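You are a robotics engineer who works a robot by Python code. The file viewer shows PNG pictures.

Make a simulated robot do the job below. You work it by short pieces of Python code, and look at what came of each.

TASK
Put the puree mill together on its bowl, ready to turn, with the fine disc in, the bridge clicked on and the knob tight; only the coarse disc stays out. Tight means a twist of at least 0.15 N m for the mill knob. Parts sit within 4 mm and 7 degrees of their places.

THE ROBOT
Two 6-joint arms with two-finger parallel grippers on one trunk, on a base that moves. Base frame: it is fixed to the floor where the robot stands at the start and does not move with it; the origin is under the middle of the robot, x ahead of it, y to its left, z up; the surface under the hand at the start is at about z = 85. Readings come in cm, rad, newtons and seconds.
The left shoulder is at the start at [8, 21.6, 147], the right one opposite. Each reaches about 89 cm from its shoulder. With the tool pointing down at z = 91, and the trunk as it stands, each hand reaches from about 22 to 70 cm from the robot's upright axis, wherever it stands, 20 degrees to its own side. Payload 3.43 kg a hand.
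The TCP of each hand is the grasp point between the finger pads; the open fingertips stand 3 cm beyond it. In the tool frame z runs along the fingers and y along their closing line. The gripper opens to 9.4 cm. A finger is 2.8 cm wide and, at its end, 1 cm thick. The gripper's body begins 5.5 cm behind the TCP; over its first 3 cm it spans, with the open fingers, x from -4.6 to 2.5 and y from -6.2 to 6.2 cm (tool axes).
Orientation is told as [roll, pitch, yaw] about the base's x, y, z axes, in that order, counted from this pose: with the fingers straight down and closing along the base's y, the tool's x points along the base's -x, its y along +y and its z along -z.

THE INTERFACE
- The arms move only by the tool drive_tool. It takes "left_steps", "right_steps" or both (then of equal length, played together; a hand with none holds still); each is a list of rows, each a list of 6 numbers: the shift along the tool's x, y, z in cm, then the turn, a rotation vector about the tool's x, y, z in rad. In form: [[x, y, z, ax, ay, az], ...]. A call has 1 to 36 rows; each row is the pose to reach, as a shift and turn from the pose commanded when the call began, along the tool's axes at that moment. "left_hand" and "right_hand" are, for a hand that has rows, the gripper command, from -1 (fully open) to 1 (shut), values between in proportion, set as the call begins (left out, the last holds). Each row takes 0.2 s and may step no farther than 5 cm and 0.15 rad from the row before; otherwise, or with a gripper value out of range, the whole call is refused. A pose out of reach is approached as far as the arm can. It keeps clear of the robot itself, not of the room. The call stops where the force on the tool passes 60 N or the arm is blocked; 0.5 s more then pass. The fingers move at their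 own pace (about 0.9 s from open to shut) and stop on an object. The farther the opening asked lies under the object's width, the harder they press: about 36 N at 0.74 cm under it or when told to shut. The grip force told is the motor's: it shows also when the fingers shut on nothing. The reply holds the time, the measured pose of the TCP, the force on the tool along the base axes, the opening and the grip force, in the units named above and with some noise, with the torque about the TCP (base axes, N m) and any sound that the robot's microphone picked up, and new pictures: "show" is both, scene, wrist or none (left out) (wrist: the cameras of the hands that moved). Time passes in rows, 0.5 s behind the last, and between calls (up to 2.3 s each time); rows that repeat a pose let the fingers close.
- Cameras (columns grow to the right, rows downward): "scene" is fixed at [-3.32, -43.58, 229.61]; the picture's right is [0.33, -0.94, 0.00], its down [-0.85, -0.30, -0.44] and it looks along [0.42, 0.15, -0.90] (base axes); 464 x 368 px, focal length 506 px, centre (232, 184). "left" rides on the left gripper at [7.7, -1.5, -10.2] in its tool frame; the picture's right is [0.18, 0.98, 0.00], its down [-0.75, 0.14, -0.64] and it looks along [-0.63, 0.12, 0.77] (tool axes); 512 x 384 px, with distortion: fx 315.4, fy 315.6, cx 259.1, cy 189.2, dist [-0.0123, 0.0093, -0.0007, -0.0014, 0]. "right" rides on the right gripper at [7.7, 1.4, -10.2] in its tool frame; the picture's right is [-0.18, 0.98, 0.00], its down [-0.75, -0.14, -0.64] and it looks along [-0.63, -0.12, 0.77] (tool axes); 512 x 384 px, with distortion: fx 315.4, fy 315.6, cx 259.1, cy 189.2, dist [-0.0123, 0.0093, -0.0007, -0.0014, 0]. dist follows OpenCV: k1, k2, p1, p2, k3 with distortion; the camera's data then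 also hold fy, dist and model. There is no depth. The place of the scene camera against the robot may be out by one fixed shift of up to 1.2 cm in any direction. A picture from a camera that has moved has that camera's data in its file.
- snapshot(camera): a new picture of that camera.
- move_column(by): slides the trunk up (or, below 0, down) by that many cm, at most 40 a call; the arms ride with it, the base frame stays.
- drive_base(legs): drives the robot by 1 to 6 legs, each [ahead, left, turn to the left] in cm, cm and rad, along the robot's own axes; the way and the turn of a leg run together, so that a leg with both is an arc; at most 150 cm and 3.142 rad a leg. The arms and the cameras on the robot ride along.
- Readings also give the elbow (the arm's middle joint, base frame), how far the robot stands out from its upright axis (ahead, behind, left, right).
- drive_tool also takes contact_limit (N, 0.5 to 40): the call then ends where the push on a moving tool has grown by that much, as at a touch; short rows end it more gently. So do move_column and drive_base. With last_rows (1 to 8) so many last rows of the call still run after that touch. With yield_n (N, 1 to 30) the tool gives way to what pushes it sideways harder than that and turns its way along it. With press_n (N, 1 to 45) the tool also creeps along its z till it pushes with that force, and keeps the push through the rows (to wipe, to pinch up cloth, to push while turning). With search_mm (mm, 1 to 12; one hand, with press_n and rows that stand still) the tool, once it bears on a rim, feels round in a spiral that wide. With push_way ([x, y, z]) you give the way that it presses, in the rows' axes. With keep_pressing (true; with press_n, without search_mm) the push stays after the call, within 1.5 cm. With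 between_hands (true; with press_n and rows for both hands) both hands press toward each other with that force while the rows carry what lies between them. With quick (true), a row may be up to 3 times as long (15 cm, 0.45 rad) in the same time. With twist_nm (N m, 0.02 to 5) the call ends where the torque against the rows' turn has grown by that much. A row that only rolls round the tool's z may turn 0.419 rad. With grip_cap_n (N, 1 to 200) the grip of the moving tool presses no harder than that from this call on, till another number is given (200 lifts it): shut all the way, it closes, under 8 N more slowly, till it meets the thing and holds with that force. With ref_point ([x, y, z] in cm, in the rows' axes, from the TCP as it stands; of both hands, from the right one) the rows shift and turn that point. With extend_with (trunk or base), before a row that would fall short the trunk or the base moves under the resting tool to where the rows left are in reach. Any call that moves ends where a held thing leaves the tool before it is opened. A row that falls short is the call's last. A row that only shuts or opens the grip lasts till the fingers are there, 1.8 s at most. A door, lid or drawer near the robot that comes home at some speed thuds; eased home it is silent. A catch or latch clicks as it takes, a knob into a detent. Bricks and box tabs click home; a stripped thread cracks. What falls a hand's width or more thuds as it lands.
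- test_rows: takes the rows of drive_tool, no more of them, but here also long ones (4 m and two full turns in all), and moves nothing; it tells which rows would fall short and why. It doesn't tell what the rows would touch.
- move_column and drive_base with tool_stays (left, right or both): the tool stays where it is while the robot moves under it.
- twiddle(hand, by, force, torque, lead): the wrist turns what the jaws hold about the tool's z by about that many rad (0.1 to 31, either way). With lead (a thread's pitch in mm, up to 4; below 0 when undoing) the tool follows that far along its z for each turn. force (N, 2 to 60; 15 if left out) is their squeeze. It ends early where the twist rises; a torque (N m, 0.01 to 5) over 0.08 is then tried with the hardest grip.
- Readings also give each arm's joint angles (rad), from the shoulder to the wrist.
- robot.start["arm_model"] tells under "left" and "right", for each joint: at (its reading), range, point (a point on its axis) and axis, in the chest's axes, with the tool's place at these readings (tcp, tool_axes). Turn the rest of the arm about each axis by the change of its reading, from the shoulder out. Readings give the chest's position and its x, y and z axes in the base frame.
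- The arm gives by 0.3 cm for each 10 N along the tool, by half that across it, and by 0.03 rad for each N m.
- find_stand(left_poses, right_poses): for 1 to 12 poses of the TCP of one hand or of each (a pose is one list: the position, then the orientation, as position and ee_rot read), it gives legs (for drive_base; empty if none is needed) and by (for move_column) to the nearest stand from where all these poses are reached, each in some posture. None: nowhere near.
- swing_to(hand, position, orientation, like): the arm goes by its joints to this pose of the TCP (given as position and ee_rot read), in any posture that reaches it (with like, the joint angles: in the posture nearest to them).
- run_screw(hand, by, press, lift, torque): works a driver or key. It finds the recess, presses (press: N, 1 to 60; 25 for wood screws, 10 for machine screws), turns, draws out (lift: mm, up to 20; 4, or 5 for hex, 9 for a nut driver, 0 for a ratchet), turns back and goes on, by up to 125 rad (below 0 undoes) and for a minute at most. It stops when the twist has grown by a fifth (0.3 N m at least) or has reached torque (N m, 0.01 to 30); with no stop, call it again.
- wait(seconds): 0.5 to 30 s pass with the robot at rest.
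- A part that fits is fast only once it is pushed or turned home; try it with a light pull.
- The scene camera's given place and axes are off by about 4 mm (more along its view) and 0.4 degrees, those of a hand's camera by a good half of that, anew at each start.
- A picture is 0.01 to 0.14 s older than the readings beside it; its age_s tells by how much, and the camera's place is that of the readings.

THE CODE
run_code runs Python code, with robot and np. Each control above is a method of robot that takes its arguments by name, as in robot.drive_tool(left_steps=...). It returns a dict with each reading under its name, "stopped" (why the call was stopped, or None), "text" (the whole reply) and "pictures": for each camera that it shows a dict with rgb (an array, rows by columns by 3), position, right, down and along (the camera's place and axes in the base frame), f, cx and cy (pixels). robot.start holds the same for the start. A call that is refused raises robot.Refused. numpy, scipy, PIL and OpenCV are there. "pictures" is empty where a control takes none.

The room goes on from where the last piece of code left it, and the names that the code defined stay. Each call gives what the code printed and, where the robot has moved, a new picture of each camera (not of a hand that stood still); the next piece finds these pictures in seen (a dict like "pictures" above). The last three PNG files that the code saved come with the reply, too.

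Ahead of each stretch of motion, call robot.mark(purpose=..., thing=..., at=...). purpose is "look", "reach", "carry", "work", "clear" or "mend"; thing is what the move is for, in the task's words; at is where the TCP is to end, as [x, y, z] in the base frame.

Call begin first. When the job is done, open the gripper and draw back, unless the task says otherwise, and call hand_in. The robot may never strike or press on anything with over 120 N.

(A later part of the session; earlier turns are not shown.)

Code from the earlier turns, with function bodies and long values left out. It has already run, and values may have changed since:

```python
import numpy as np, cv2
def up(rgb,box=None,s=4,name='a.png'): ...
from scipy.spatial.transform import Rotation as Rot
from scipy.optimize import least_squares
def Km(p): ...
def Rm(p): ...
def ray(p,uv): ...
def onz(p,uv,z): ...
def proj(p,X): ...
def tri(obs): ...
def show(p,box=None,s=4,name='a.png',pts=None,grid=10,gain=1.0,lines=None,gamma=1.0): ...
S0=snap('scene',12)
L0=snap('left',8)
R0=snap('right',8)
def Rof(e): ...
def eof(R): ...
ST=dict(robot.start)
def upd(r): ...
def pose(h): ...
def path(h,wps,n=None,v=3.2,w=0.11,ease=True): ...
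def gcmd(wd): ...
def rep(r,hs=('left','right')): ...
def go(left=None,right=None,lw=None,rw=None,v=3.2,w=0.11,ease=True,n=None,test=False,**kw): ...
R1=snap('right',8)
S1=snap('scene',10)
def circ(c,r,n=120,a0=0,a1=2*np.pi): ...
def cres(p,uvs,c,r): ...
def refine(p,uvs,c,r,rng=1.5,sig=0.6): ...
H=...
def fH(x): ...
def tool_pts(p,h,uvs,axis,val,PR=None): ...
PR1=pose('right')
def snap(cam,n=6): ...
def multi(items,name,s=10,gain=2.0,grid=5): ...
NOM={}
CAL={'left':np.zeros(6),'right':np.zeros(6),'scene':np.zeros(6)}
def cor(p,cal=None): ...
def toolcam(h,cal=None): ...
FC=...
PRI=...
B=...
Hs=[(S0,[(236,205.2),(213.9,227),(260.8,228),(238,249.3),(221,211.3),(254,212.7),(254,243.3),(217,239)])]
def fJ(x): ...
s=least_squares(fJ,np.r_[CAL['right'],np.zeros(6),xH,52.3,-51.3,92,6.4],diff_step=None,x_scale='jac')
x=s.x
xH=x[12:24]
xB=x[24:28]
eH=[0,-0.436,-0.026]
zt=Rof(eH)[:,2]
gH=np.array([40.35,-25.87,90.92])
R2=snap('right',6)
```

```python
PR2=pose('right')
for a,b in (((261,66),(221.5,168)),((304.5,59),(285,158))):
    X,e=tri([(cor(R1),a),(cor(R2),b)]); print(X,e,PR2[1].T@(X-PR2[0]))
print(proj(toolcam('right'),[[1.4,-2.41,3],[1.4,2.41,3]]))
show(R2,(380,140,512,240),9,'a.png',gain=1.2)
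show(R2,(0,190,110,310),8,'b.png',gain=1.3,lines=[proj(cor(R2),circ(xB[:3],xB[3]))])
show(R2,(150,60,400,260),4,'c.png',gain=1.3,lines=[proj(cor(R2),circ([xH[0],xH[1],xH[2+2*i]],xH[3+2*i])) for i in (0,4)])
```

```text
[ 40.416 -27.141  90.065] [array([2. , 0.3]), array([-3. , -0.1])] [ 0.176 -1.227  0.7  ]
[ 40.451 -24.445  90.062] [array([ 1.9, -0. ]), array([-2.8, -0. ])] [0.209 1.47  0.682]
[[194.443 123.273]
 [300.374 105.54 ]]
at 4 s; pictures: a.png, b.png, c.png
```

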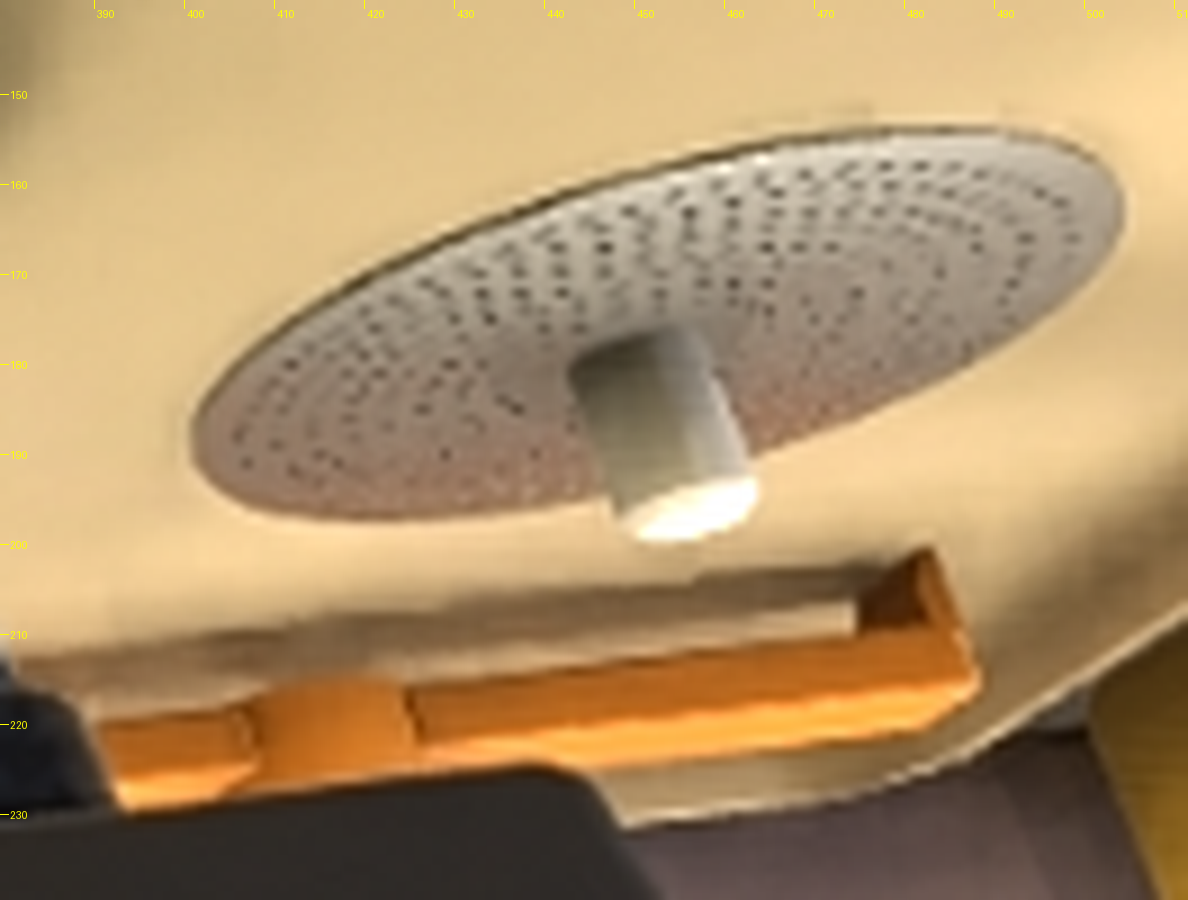

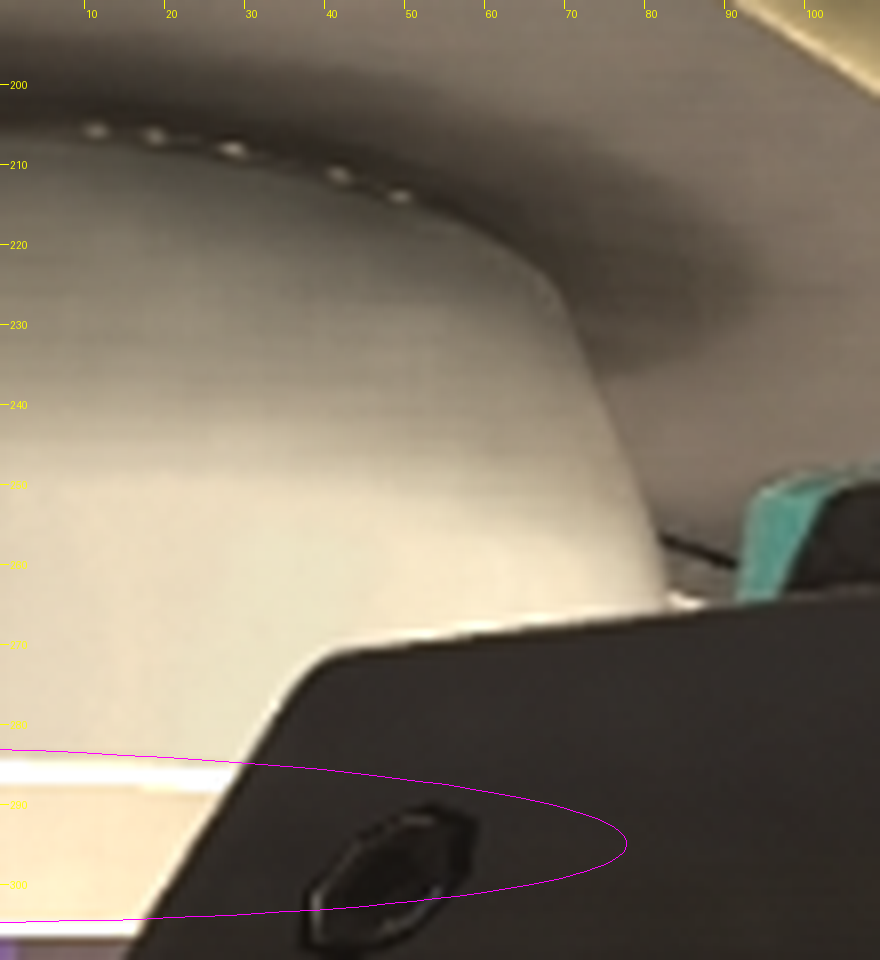

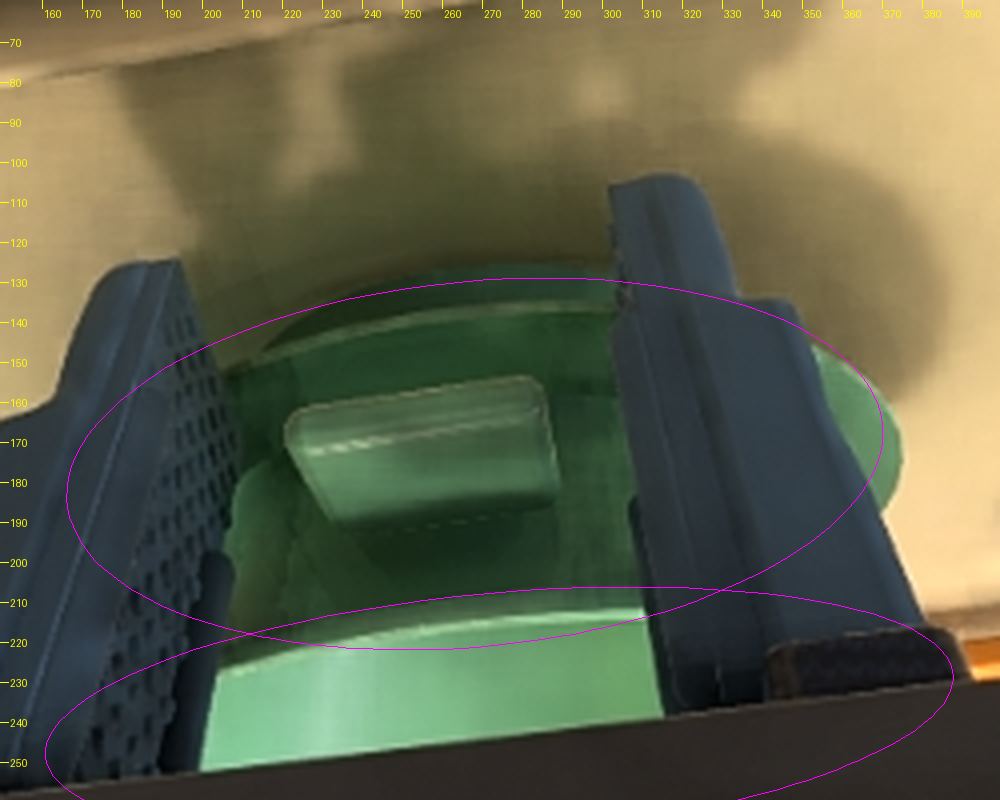

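```python
robot.mark(purpose='reach',thing='mill body (hopper)',at=[40.2,-25.7,91.1])
r=upd(robot.drive_tool(right_steps=[[0,0.2,-0.25,0,0,0]]*5,right_hand=1.0)); rep(r,('right',))
R3=snap('right',6);PR3=pose('right')
robot.mark(purpose='carry',thing='mill body (hopper)',at=[41,-27,99.3])
r=go(right=[(PR3[0]+[0.8,-0.5,8.2],PR3[1])],v=1.6)
R4=snap('right',6);PR4=pose('right')
multi([(R3,(130,80,400,260)),],'a.png',s=4,gain=1.4,grid=10)
multi([(R4,(130,80,400,260)),],'b.png',s=4,gain=1.4,grid=10)
```

```text
t 5.3 stopped: None
right [40.17, -25.69, 91.04] [-0.002, -0.44, -0.026] F [0.1, 0.5, 2.0] T [0.01, -0.03, 0.03] w 2.71 36.5
  | right joints allow a turn about the tool's z of: [3.142, -2.793]
t 7.0 stopped: None
right [41.21, -26.31, 99.29] [-0.002, -0.435, -0.028] F [0.2, 1.2, -0.2] T [-0.03, 0.1, 0.02] w 2.71 35.7
  | right joints allow a turn about the tool's z of: [3.142, -2.793]
at 7 s; pictures: scene, right, a.png, t.png, b.png
```

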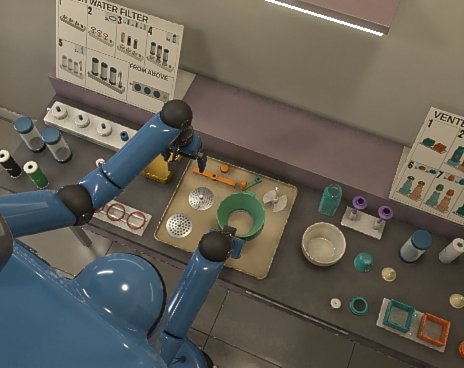

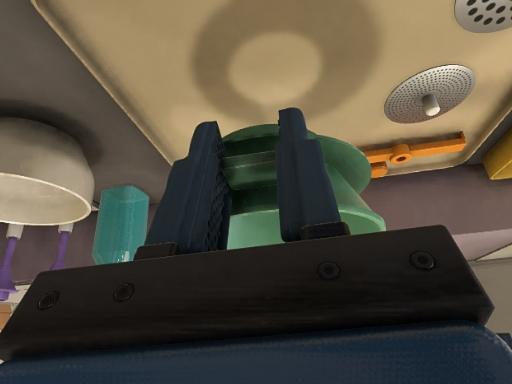

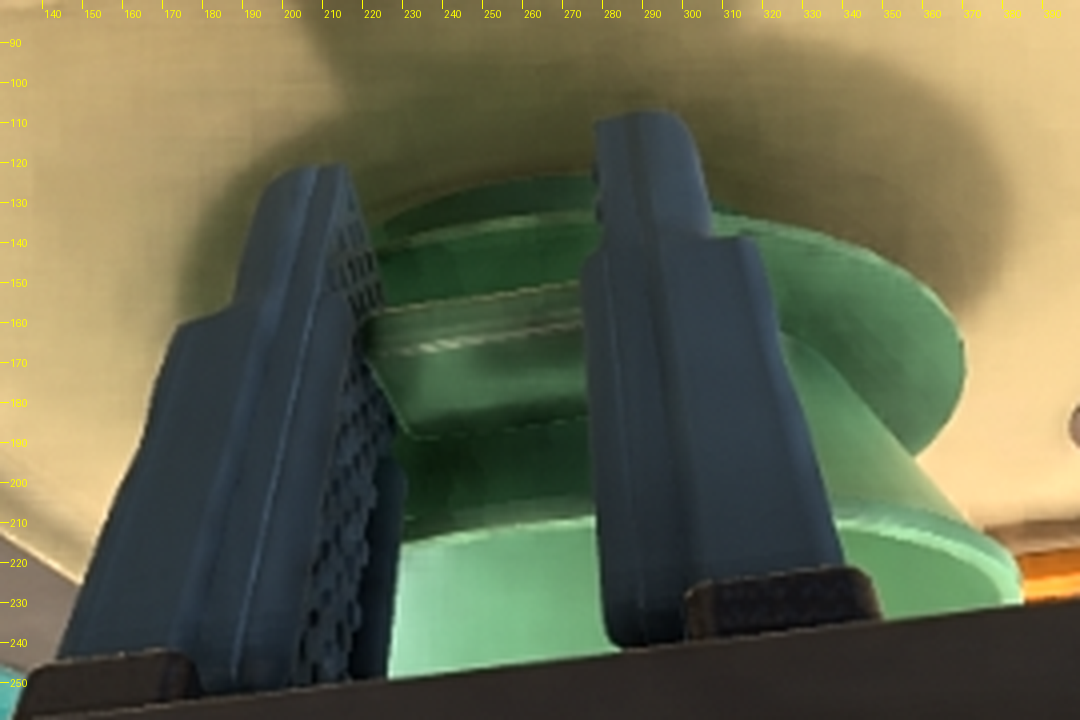

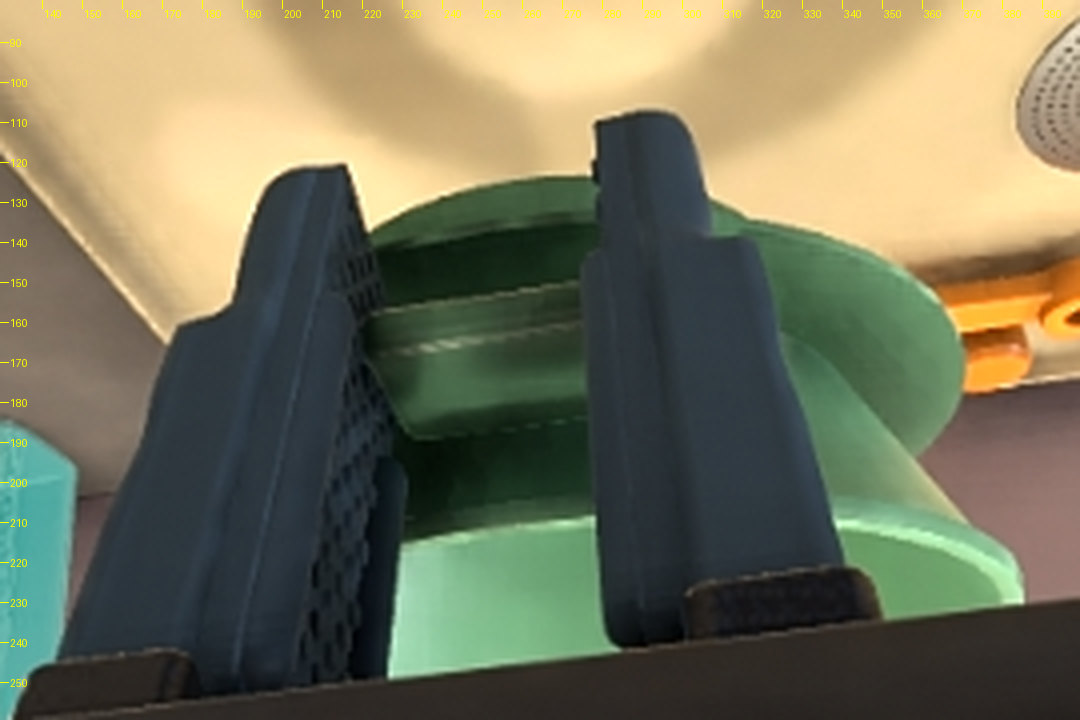

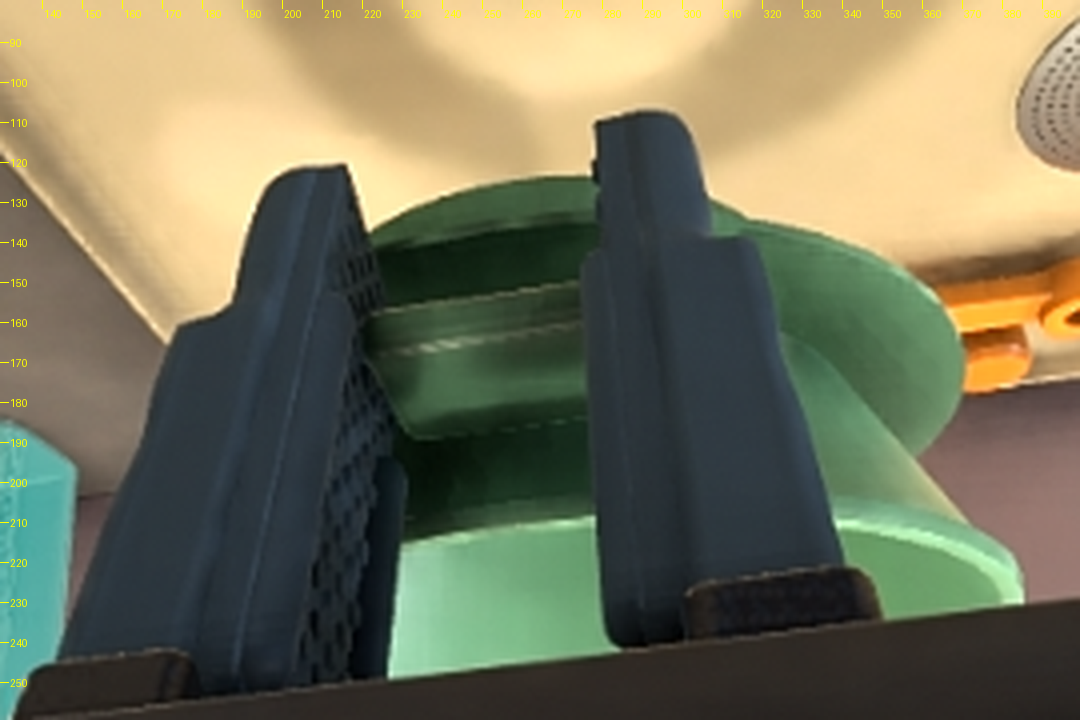

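```python
S2=snap('scene',8)
show(R4,(0,105,110,235),9,'a.png',gain=1.1,lines=[proj(cor(R4),circ(xB[:3],xB[3]))])
show(R4,(340,50,490,190),8,'b.png',gain=1.1)
dH=PR4[0]-PR3[0]
show(S2,(205,180,360,275),8,'c.png',grid=5,lines=[proj(cor(S2),circ(np.array([xH[0],xH[1],xH[2]])+dH,xH[3])),proj(cor(S2),circ(xB[:3],xB[3]))])
```

```text
at 7 s; pictures: a.png, b.png, c.png
```

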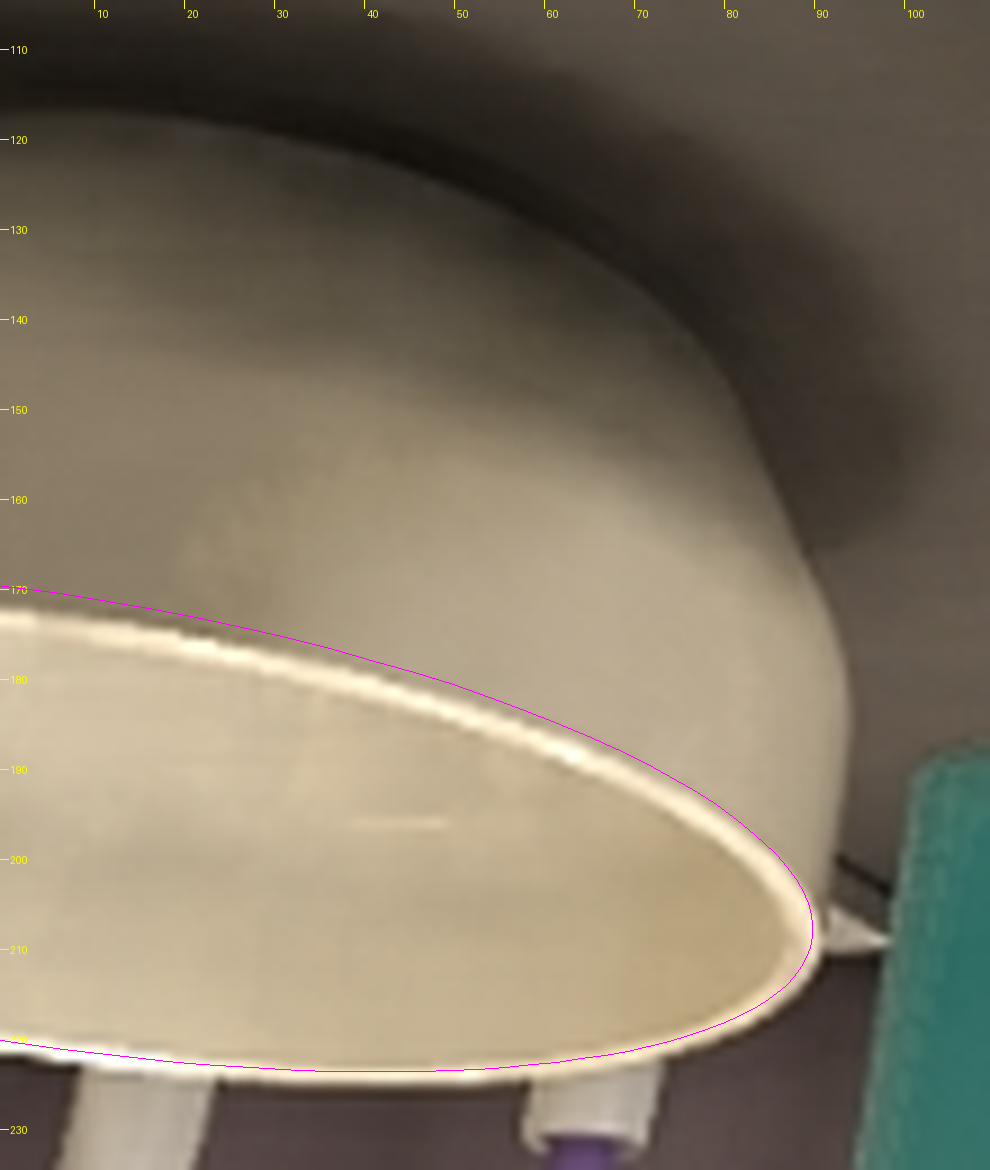

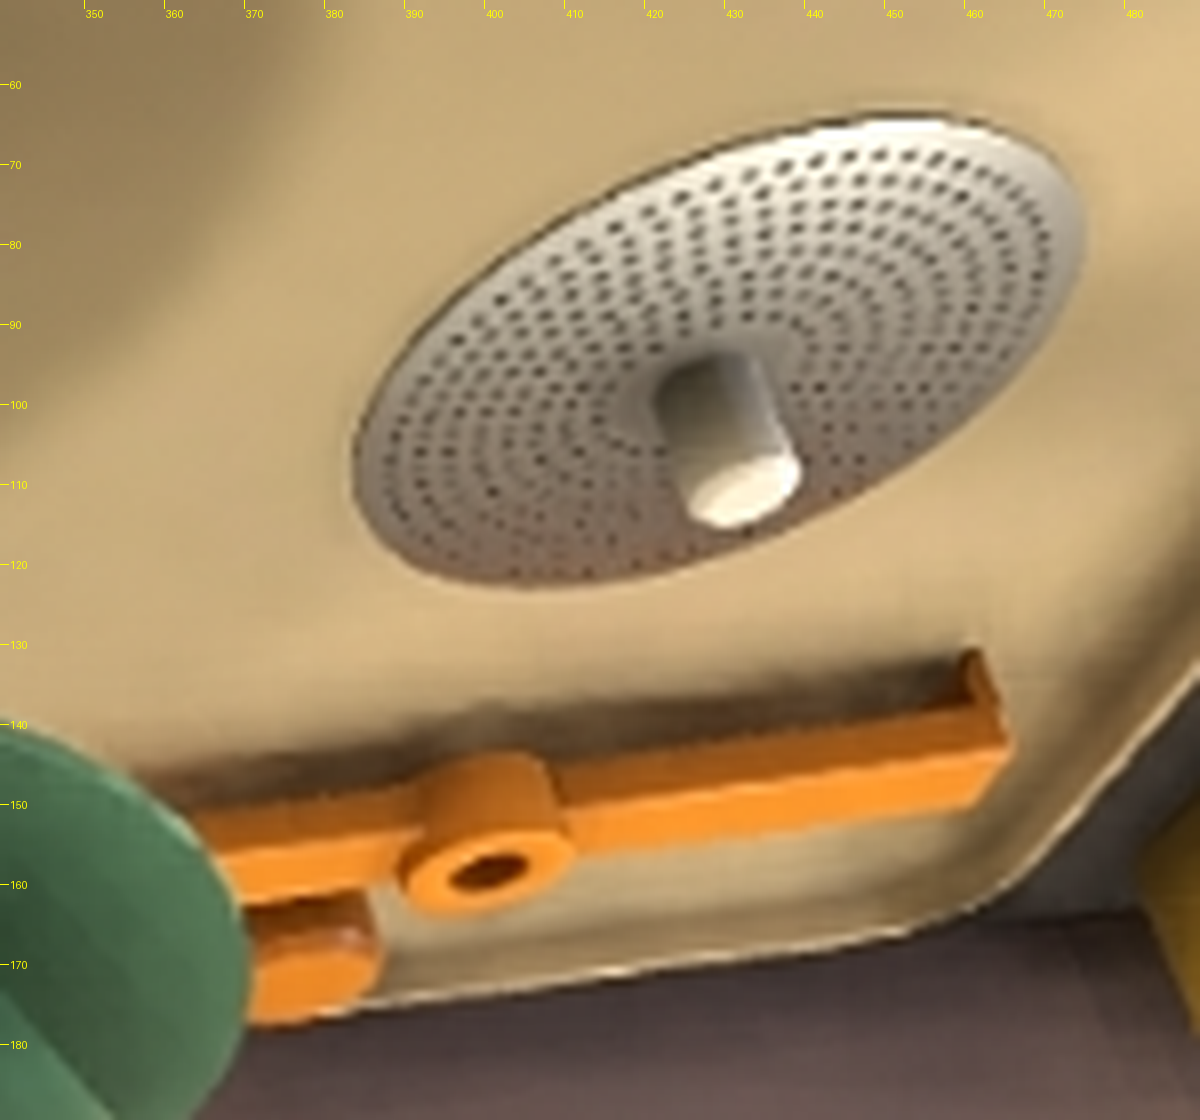

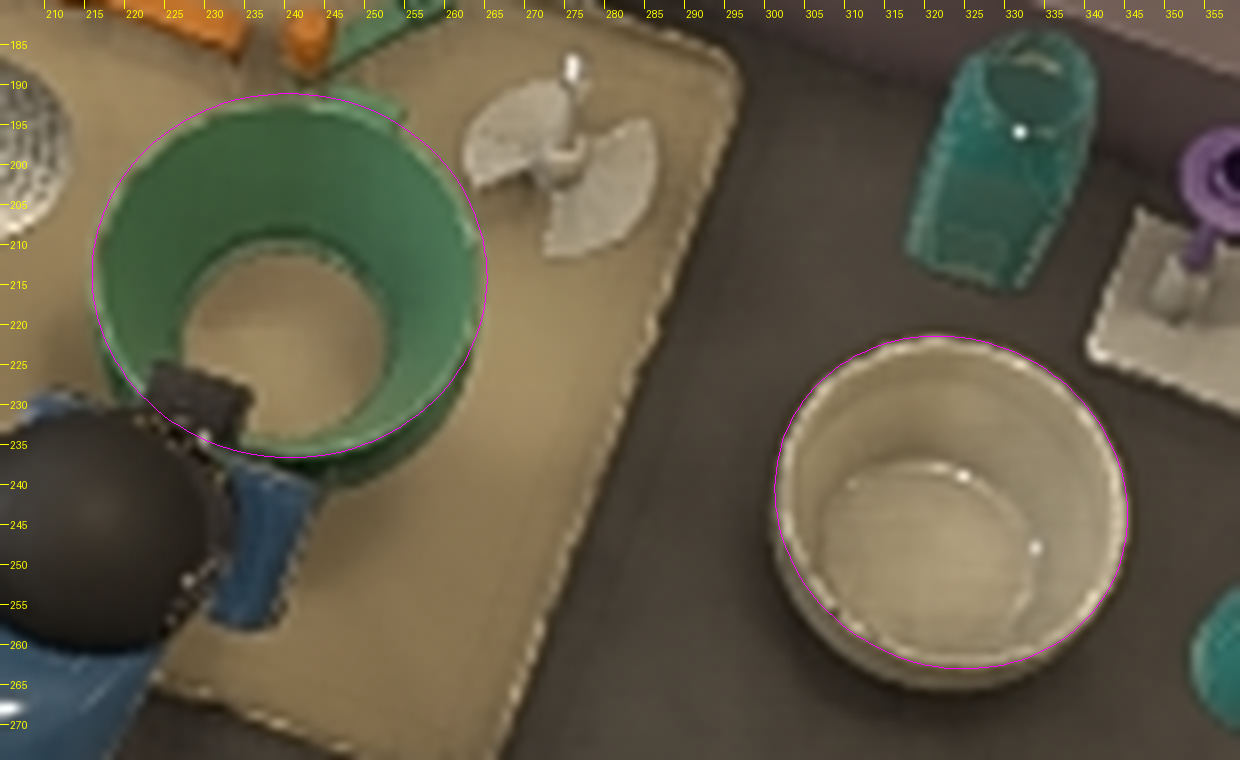

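```python
PIC={'S0':S0,'S1':S1,'S2':S2,'L0':L0,'R0':R0,'R1':R1,'R2':R2,'R3':R3,'R4':R4}
PT={'peg':{'L0':(216.6,21.2),'R2':(456,196.1),'R4':(432.6,111),'S0':(200.6,195.8)},
'bhole':{'L0':(195.4,100.2),'R4':(400.6,158.4),'S0':(213.7,175.2)},
'bLtop':{'L0':(262.8,105.6),'R2':(488.5,215.5),'R4':(466,142.7)},
'bLfar':{'L0':(260,118),'R2':(481.5,221),'R4':(461,150.2)},
'bLleg':{'L0':(262.5,99),'R2':(483,200.5),'R4':(461.5,130.5)},
'chole':{'L0':(74.3,109.5),'S0':(257.6,178.5)},
}
CI={'disc':{'L0':[(176.3,10),(185,41),(200,54.5),(222,60.2),(245,53),(257,36),(260.5,18)],'R2':[(400.5,188),(420,169.3),(450,158),(485,153.3),(504.7,163),(490,179),(470,187.5),(440,196),(420,197.5)],
   'R4':[(383.3,108),(400,84),(425,68.7),(452,62.9),(470,68.5),(475.3,79),(465,97),(445,112),(420,121.7),(402,123)]},
'bowl':{'R0':B[0][1],'R1':B[1][1],'S1':B[2][1],'R2':[(2,284.2),(25,285.2),(2,306.6),(15,306.6)],'R4':[(2,171.8),(25,175),(50,181.8),(75,192),(90.5,207),(80,219.6),(55,225),(25,224.8),(2,221.6)]},
}
for k,nm in (('rim','hrim'),('hole','hhole'),('ledge','hledge'),('throat','hthroat'),('skirt','hflange')):
    CI[nm]={('R1' if p is R1 else 'R0'):u for p,u in H[k]}
CI['hrim']['S0']=Hs[0][1]
CI['hflange']['R2']=[(375.2,172),(368,157),(356,147.5),(371,186)]
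CI['hflange']['R3']=[(370.6,170),(363,152),(345,140.5),(362,190)]
CI['hrim']['R3']=[(385,228),(375,214.5),(355,207)]
X0={'peg':[56.3,-12,86.8],'bhole':[64,-13.4,87.5],'bLtop':[63.5,-6,87],'bLfar':[65,-6,87],'bLleg':[63.5,-6,85.3],'chole':[67.8,-26.7,86.6],
'disc':[56.3,-12,85.4,3.85],'bowl':list(xB),'hrim':[48.7,-26.1,91.6,6.8],'hhole':[48.7,-26.1,85.2,3.6],'hledge':[48.7,-26.1,85.5,4],'hthroat':[48.7,-26.1,86.6,4],'hflange':[48.7,-26.1,87.4,6.7]}
X0={k:np.array(v,float) for k,v in X0.items()}
COAX=[['hrim','hhole','hledge','hthroat','hflange'],['disc','peg']]
FC['right']+=[((194,124),(1.4,-2.41,3)),((301.7,105.7),(1.4,2.41,3))]
DP={}
def cor2(nm,cal=None,dp=None):
    p=PIC[nm]; c=(cal or CAL)[p['cam']]+((dp if dp is not None else DP).get(nm,0)); return cor(p,{p['cam']:c})
def cres(p,uvs,c,r,n=181):
    C=proj(p,circ(c,r,n)); U=np.array(uvs,float)
    i=np.argmin(((C[None,:-1]-U[:,None])**2).sum(2),axis=1)
    a=C[(i-1)%(n-1)];b=C[i];e=C[i+1]
    d1=(e-a)/2;d2=e+a-2*b;t=np.zeros(len(U))
    for _ in range(3):
        q=b+d1*t[:,None]+.5*d2*t[:,None]**2; g=d1+d2*t[:,None]; t=np.clip(t+((U-q)*g).sum(1)/(g*g).sum(1),-1.5,1.5)
    q=b+d1*t[:,None]+.5*d2*t[:,None]**2; g=d1+d2*t[:,None]; g/=np.linalg.norm(g,axis=1)[:,None]
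    d=q-U; return d[:,0]*g[:,1]-d[:,1]*g[:,0]
EXTRA=[]
def BA(verbose=True):
    names=list(PT)+list(CI); used=sorted({n for d in list(PT.values())+list(CI.values()) for n in d if PIC[n]['cam']!='scene'})
    cams=['left','right','scene']
    x0=np.concatenate([CAL[c] for c in cams]+[DP.get(n,np.zeros(6)) for n in used]+[X0[k] for k in names])
    def un(x):
        cal={c:x[6*i:6*i+6] for i,c in enumerate(cams)}; o=18; dp={}
        for n in used: dp[n]=x[o:o+6]; o+=6
        X={}
        for k in names: L=len(X0[k]); X[k]=x[o:o+L]; o+=L
        return cal,dp,X
    def f(x,det=None):
        cal,dp,X=un(x); cs={n:cor2(n,cal,dp) for n in PIC}; out=[]
        for k,d in PT.items():
            for n,u in d.items():
                e=proj(cs[n],X[k])[0]-u; out.append(e/(0.35 if n[0]=='S' else 0.5))
                if det is not None: det.append((k,n,e))
        for k,d in CI.items():
            for n,u in d.items():
                e=cres(cs[n],u,X[k][:3],X[k][3]); out.append(e/(0.4 if n[0]=='S' else 0.8))
                if det is not None: det.append((k,n,e))
        for h in FC:
            c=toolcam(h,cal); e=np.concatenate([proj(c,Y)[0]-u for u,Y in FC[h]]); out.append(e/1.0)
            if det is not None: det.append(('finger',h,e))
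        for g in COAX:
            for k in g[1:]: out.append((X[k][:2]-X[g[0]][:2])/0.02)
        for fn in EXTRA: out.append(np.atleast_1d(fn(X)))
        for c in cams: out.append(cal[c]/PRI[c])
        for n in used: out.append(dp[n]/np.array([.05,.05,.05,.0012,.0012,.0012]))
        return np.concatenate(out)
    s=least_squares(f,x0,x_scale='jac',loss='soft_l1',f_scale=2,max_nfev=15)
    cal,dp,X=un(s.x); CAL.update(cal); DP.update(dp); X0.update(X)
    if verbose:
        det=[];f(s.x,det)
        for k,n,e in det:
            if np.abs(e).max()>1.2: print('  res',k,n,np.round(e,1))
        for c in cams: print(c,CAL[c])
        for n in used: print(n,np.round(DP[n][:3],2),np.round(DP[n][3:]*1000,1))
        for k in names: print(k,X[k])
import time;t=time.time();BA();print(time.time()-t)
```

```text
res bowl R1 [ 0.1 -0.3 -0.8 -1.3 -1.4 -0.4]
  res hrim R1 [-1.   0.7  0.8  0.4  0.5 -1.4 -1.  -0.8  1.1  0.7]
  res hrim R0 [-1.2 -0.2 -0.7 -0.3  0.6]
  res hhole R1 [ 0.3  1.5 -0.1 -0.3 -0.   0.3 -0.9]
  res hthroat R1 [ 0.2  0.6 -1.5]
  res hflange R1 [-0.7  0.1  0.1 -0.3 -0.1 -0.5 -2. ]
  res hflange R0 [1.5 1.8 0.1]
  res finger right [ 0.3  0.1  1.3  1.6 -0.3 -0.1 -0.4 -0.8  0.8 -0.4 -1.4 -0. ]
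  res finger left [ 0.3 -0.7  0.4  1.2  0.3 -0.9 -0.8  0.8]
left [ 0.424  0.201  0.692  0.001 -0.     0.   ]
right [ 0.271 -0.099  0.309 -0.003 -0.001  0.002]
scene [-0.096 -0.316  0.969 -0.002  0.004  0.003]
L0 [-0.01  0.    0.  ] [-0.   0.2  0. ]
R0 [ 0.03  0.03 -0.01] [ 0.6 -0.5  0. ]
R1 [ 0.01  0.03 -0.03] [ 0.4  0.  -0.2]
R2 [-0.06 -0.02  0.04] [-0.5  1.2 -0.1]
R3 [-0.   -0.03  0.  ] [-0.4  0.1  0.2]
R4 [ 0.02 -0.03 -0.04] [-0.6 -0.6  0. ]
peg [ 56.431 -11.332  86.975]
bhole [ 64.277 -12.757  87.333]
bLtop [63.779 -5.624 86.909]
bLfar [65.262 -5.677 86.98 ]
bLleg [63.739 -5.598 85.264]
chole [ 68.299 -26.068  86.387]
disc [ 56.435 -11.331  85.269   4.039]
bowl [ 52.616 -50.887  91.732   6.294]
hrim [ 48.628 -26.12   91.674   6.8  ]
hhole [ 48.631 -26.126  85.219   3.579]
hledge [ 48.63  -26.124  85.565   4.014]
hthroat [ 48.626 -26.124  86.671   4.004]
hflange [ 48.633 -26.126  87.797   6.83 ]
15.241231203079224
at 7 s; pictures: none, as the robot has not moved
```

```python
print('bottle',onz(cor(S1),(324,215),85),onz(cor(S1),(333,196.5),94))
dH=np.r_[X0['bowl'][:2]-X0['hrim'][:2],0]
tH=PR3[0]+dH+[0,0,7.1]; print(tH)
eH3=eof(PR3[1])
robot.mark(purpose='carry',thing='mill body (hopper)',at=tH.tolist())
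r=go(right=[(tH+[-0.4,5,1.0],eH),(tH,eH)],left=[([56.43,-11.33,95.0],[0,0,0])],lw=3.6,v=2.2)
R5=snap('right',6);PR5=pose('right');L1=snap('left',6);PL1=pose('left');S3=snap('scene',8)
dH5=PR5[0]-PR3[0]
show(R5,(100,40,420,260),4,'a.png',gain=1.3,lines=[proj(cor(R5),circ(X0['bowl'][:3],X0['bowl'][3]))])
show(S3,(285,195,365,275),12,'b.png',grid=5,lines=[proj(cor(S3),circ(X0['hrim'][:3]+dH5,X0['hrim'][3])),proj(cor(S3),circ(X0['bowl'][:3],X0['bowl'][3]))])
show(L1,(100,0,400,260),4,'c.png',pts=proj(cor(L1),[X0['peg'],X0['bhole']]),lines=[proj(cor(L1),circ(X0['disc'][:3],X0['disc'][3]))])
```

```text
bottle [ 63.869 -49.158  85.   ] [ 66.304 -49.746  94.   ]
[ 44.157 -50.457  98.14 ]
t 10.3 stopped: None
left [56.25, -11.34, 95.0] [0.0, 0.003, 0.0] F [-0.2, 0.5, 0.0] T [-0.01, 0.01, 0.0] w 3.58 0.1
right [44.08, -50.41, 98.21] [-0.002, -0.435, -0.028] F [-0.3, -0.2, -0.9] T [-0.01, 0.07, 0.03] w 2.71 36.0
  | left joints allow a turn about the tool's z of: [3.491, -2.269]
  | right joints allow a turn about the tool's z of: [3.665, -2.269]
at 10 s; pictures: scene, right, left, a.png, b.png, c.png
```

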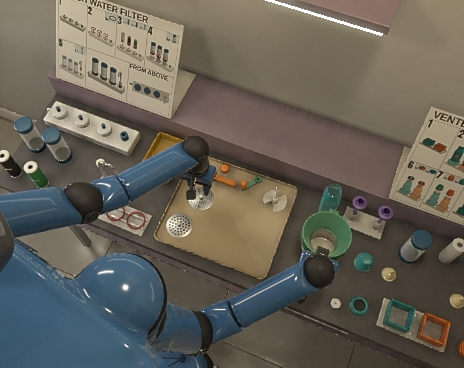

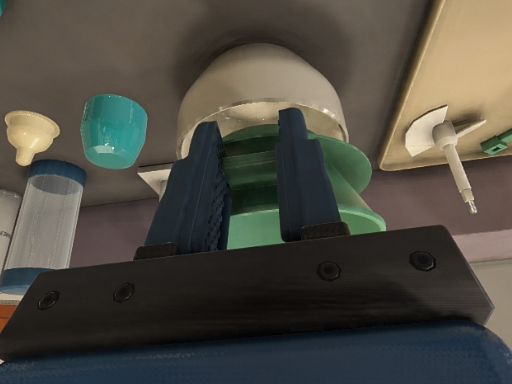

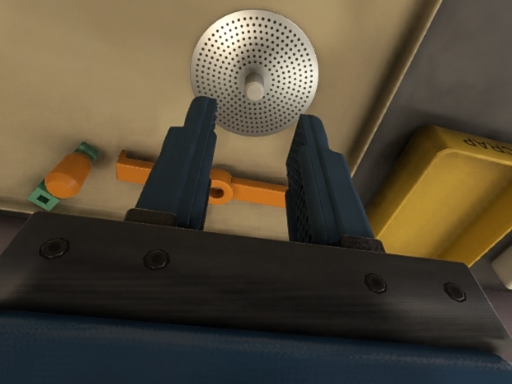

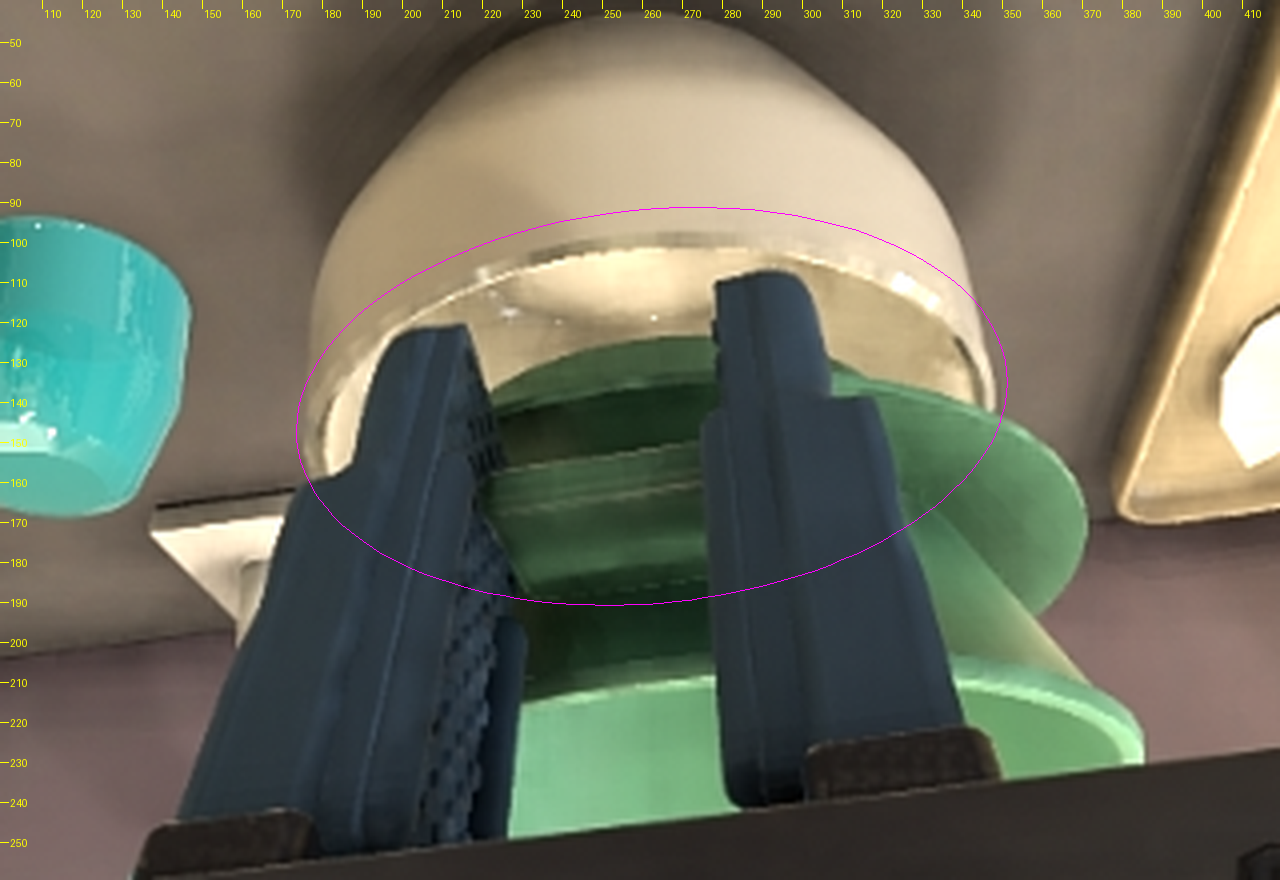

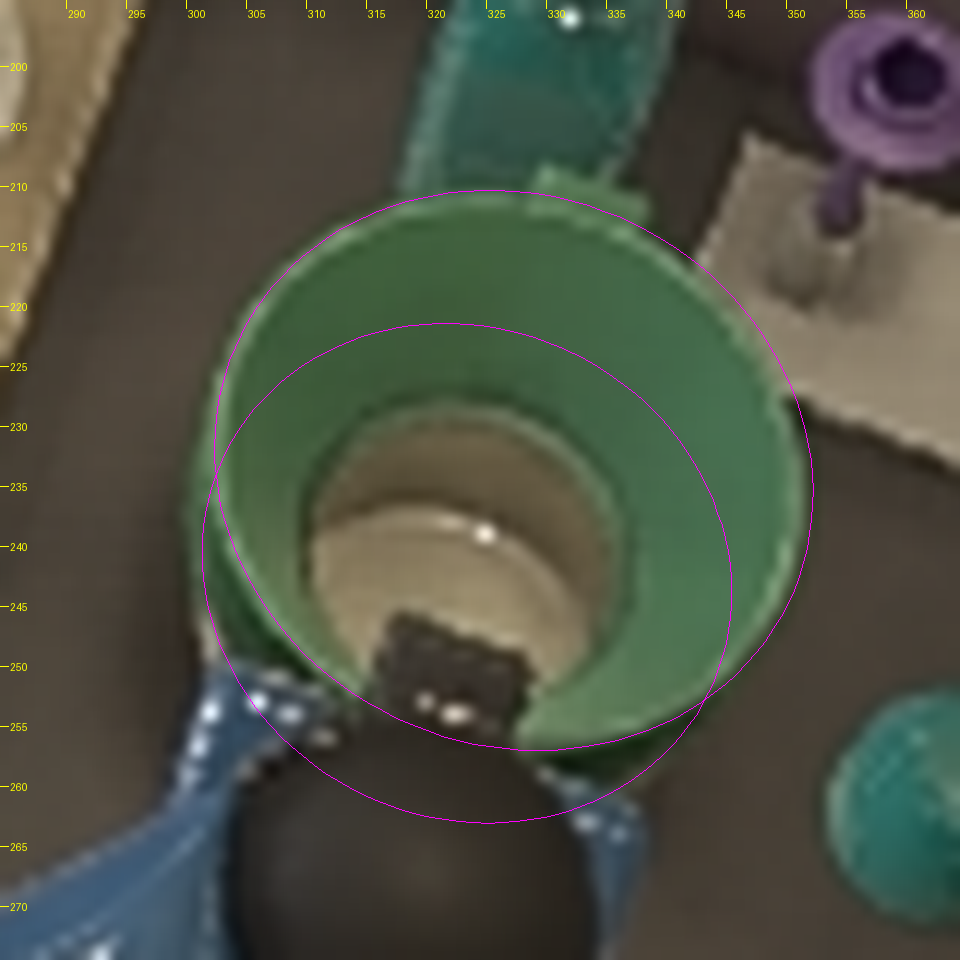

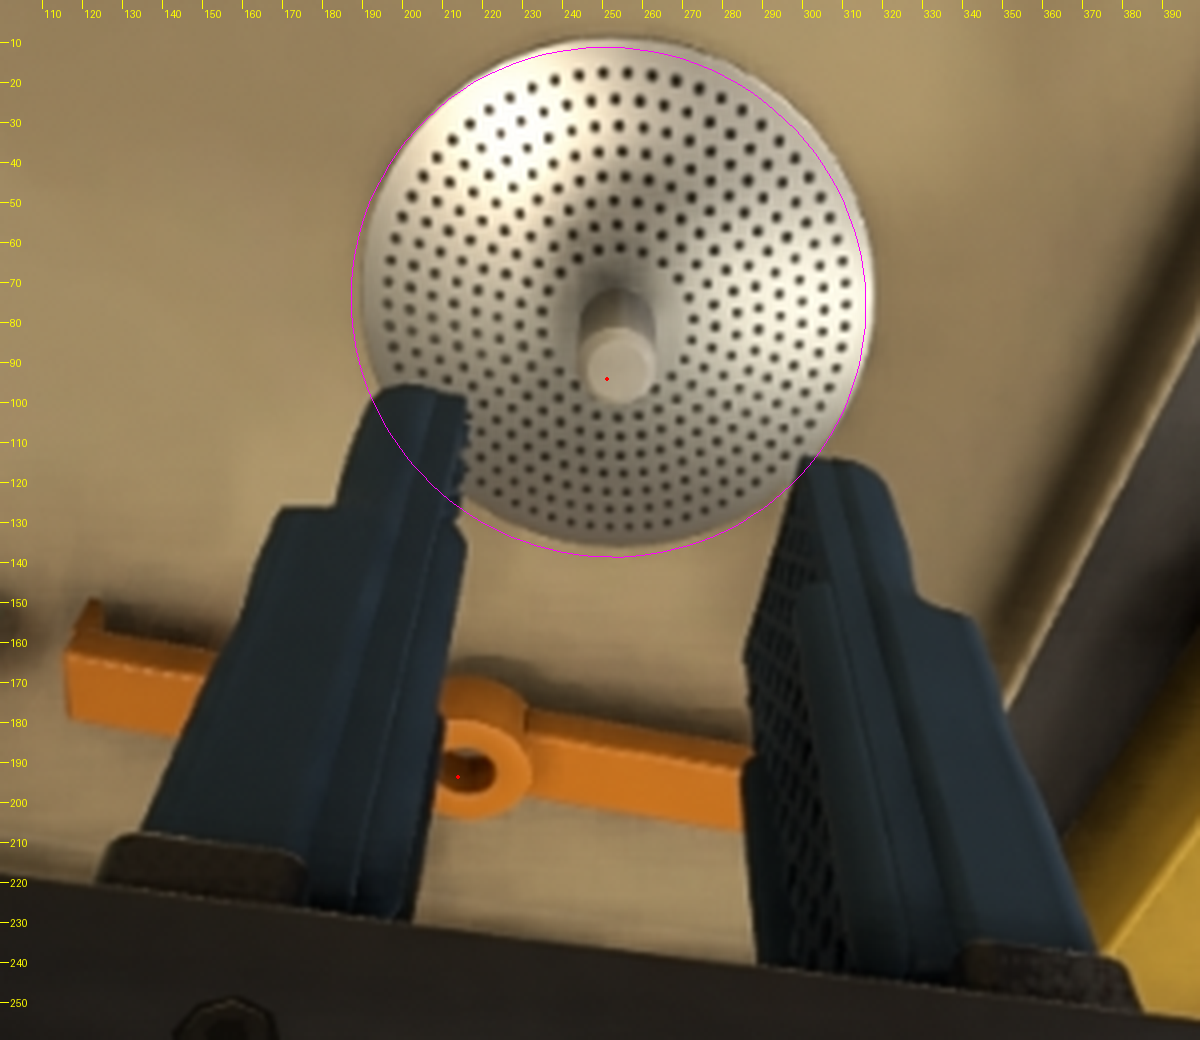

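```python
show(R5,(165,80,275,170),11,'a.png',gain=1.1,grid=5)
show(R5,(265,80,395,240),7,'b.png',gain=1.1,grid=5)
show(R5,(395,90,512,225),8,'c.png',gain=1.1)
print(ST['chest position'],ST['chest axes'],ST['robot x, y, heading'])
print(PR5[1].T@(R5['position']-PR5[0]),PL1[1].T@(L1['position']-PL1[0]))
```

```text
[0.07, 0.05, 146.95] [[1.0, 0.0, -0.0003], [0.0, 1.0, 0.0003], [0.0003, -0.0003, 1.0]] [-0.05, 0.1, -0.001]
[  7.652   1.496 -10.153] [  7.961  -1.5   -10.246]
at 10 s; pictures: a.png, b.png, c.png
```

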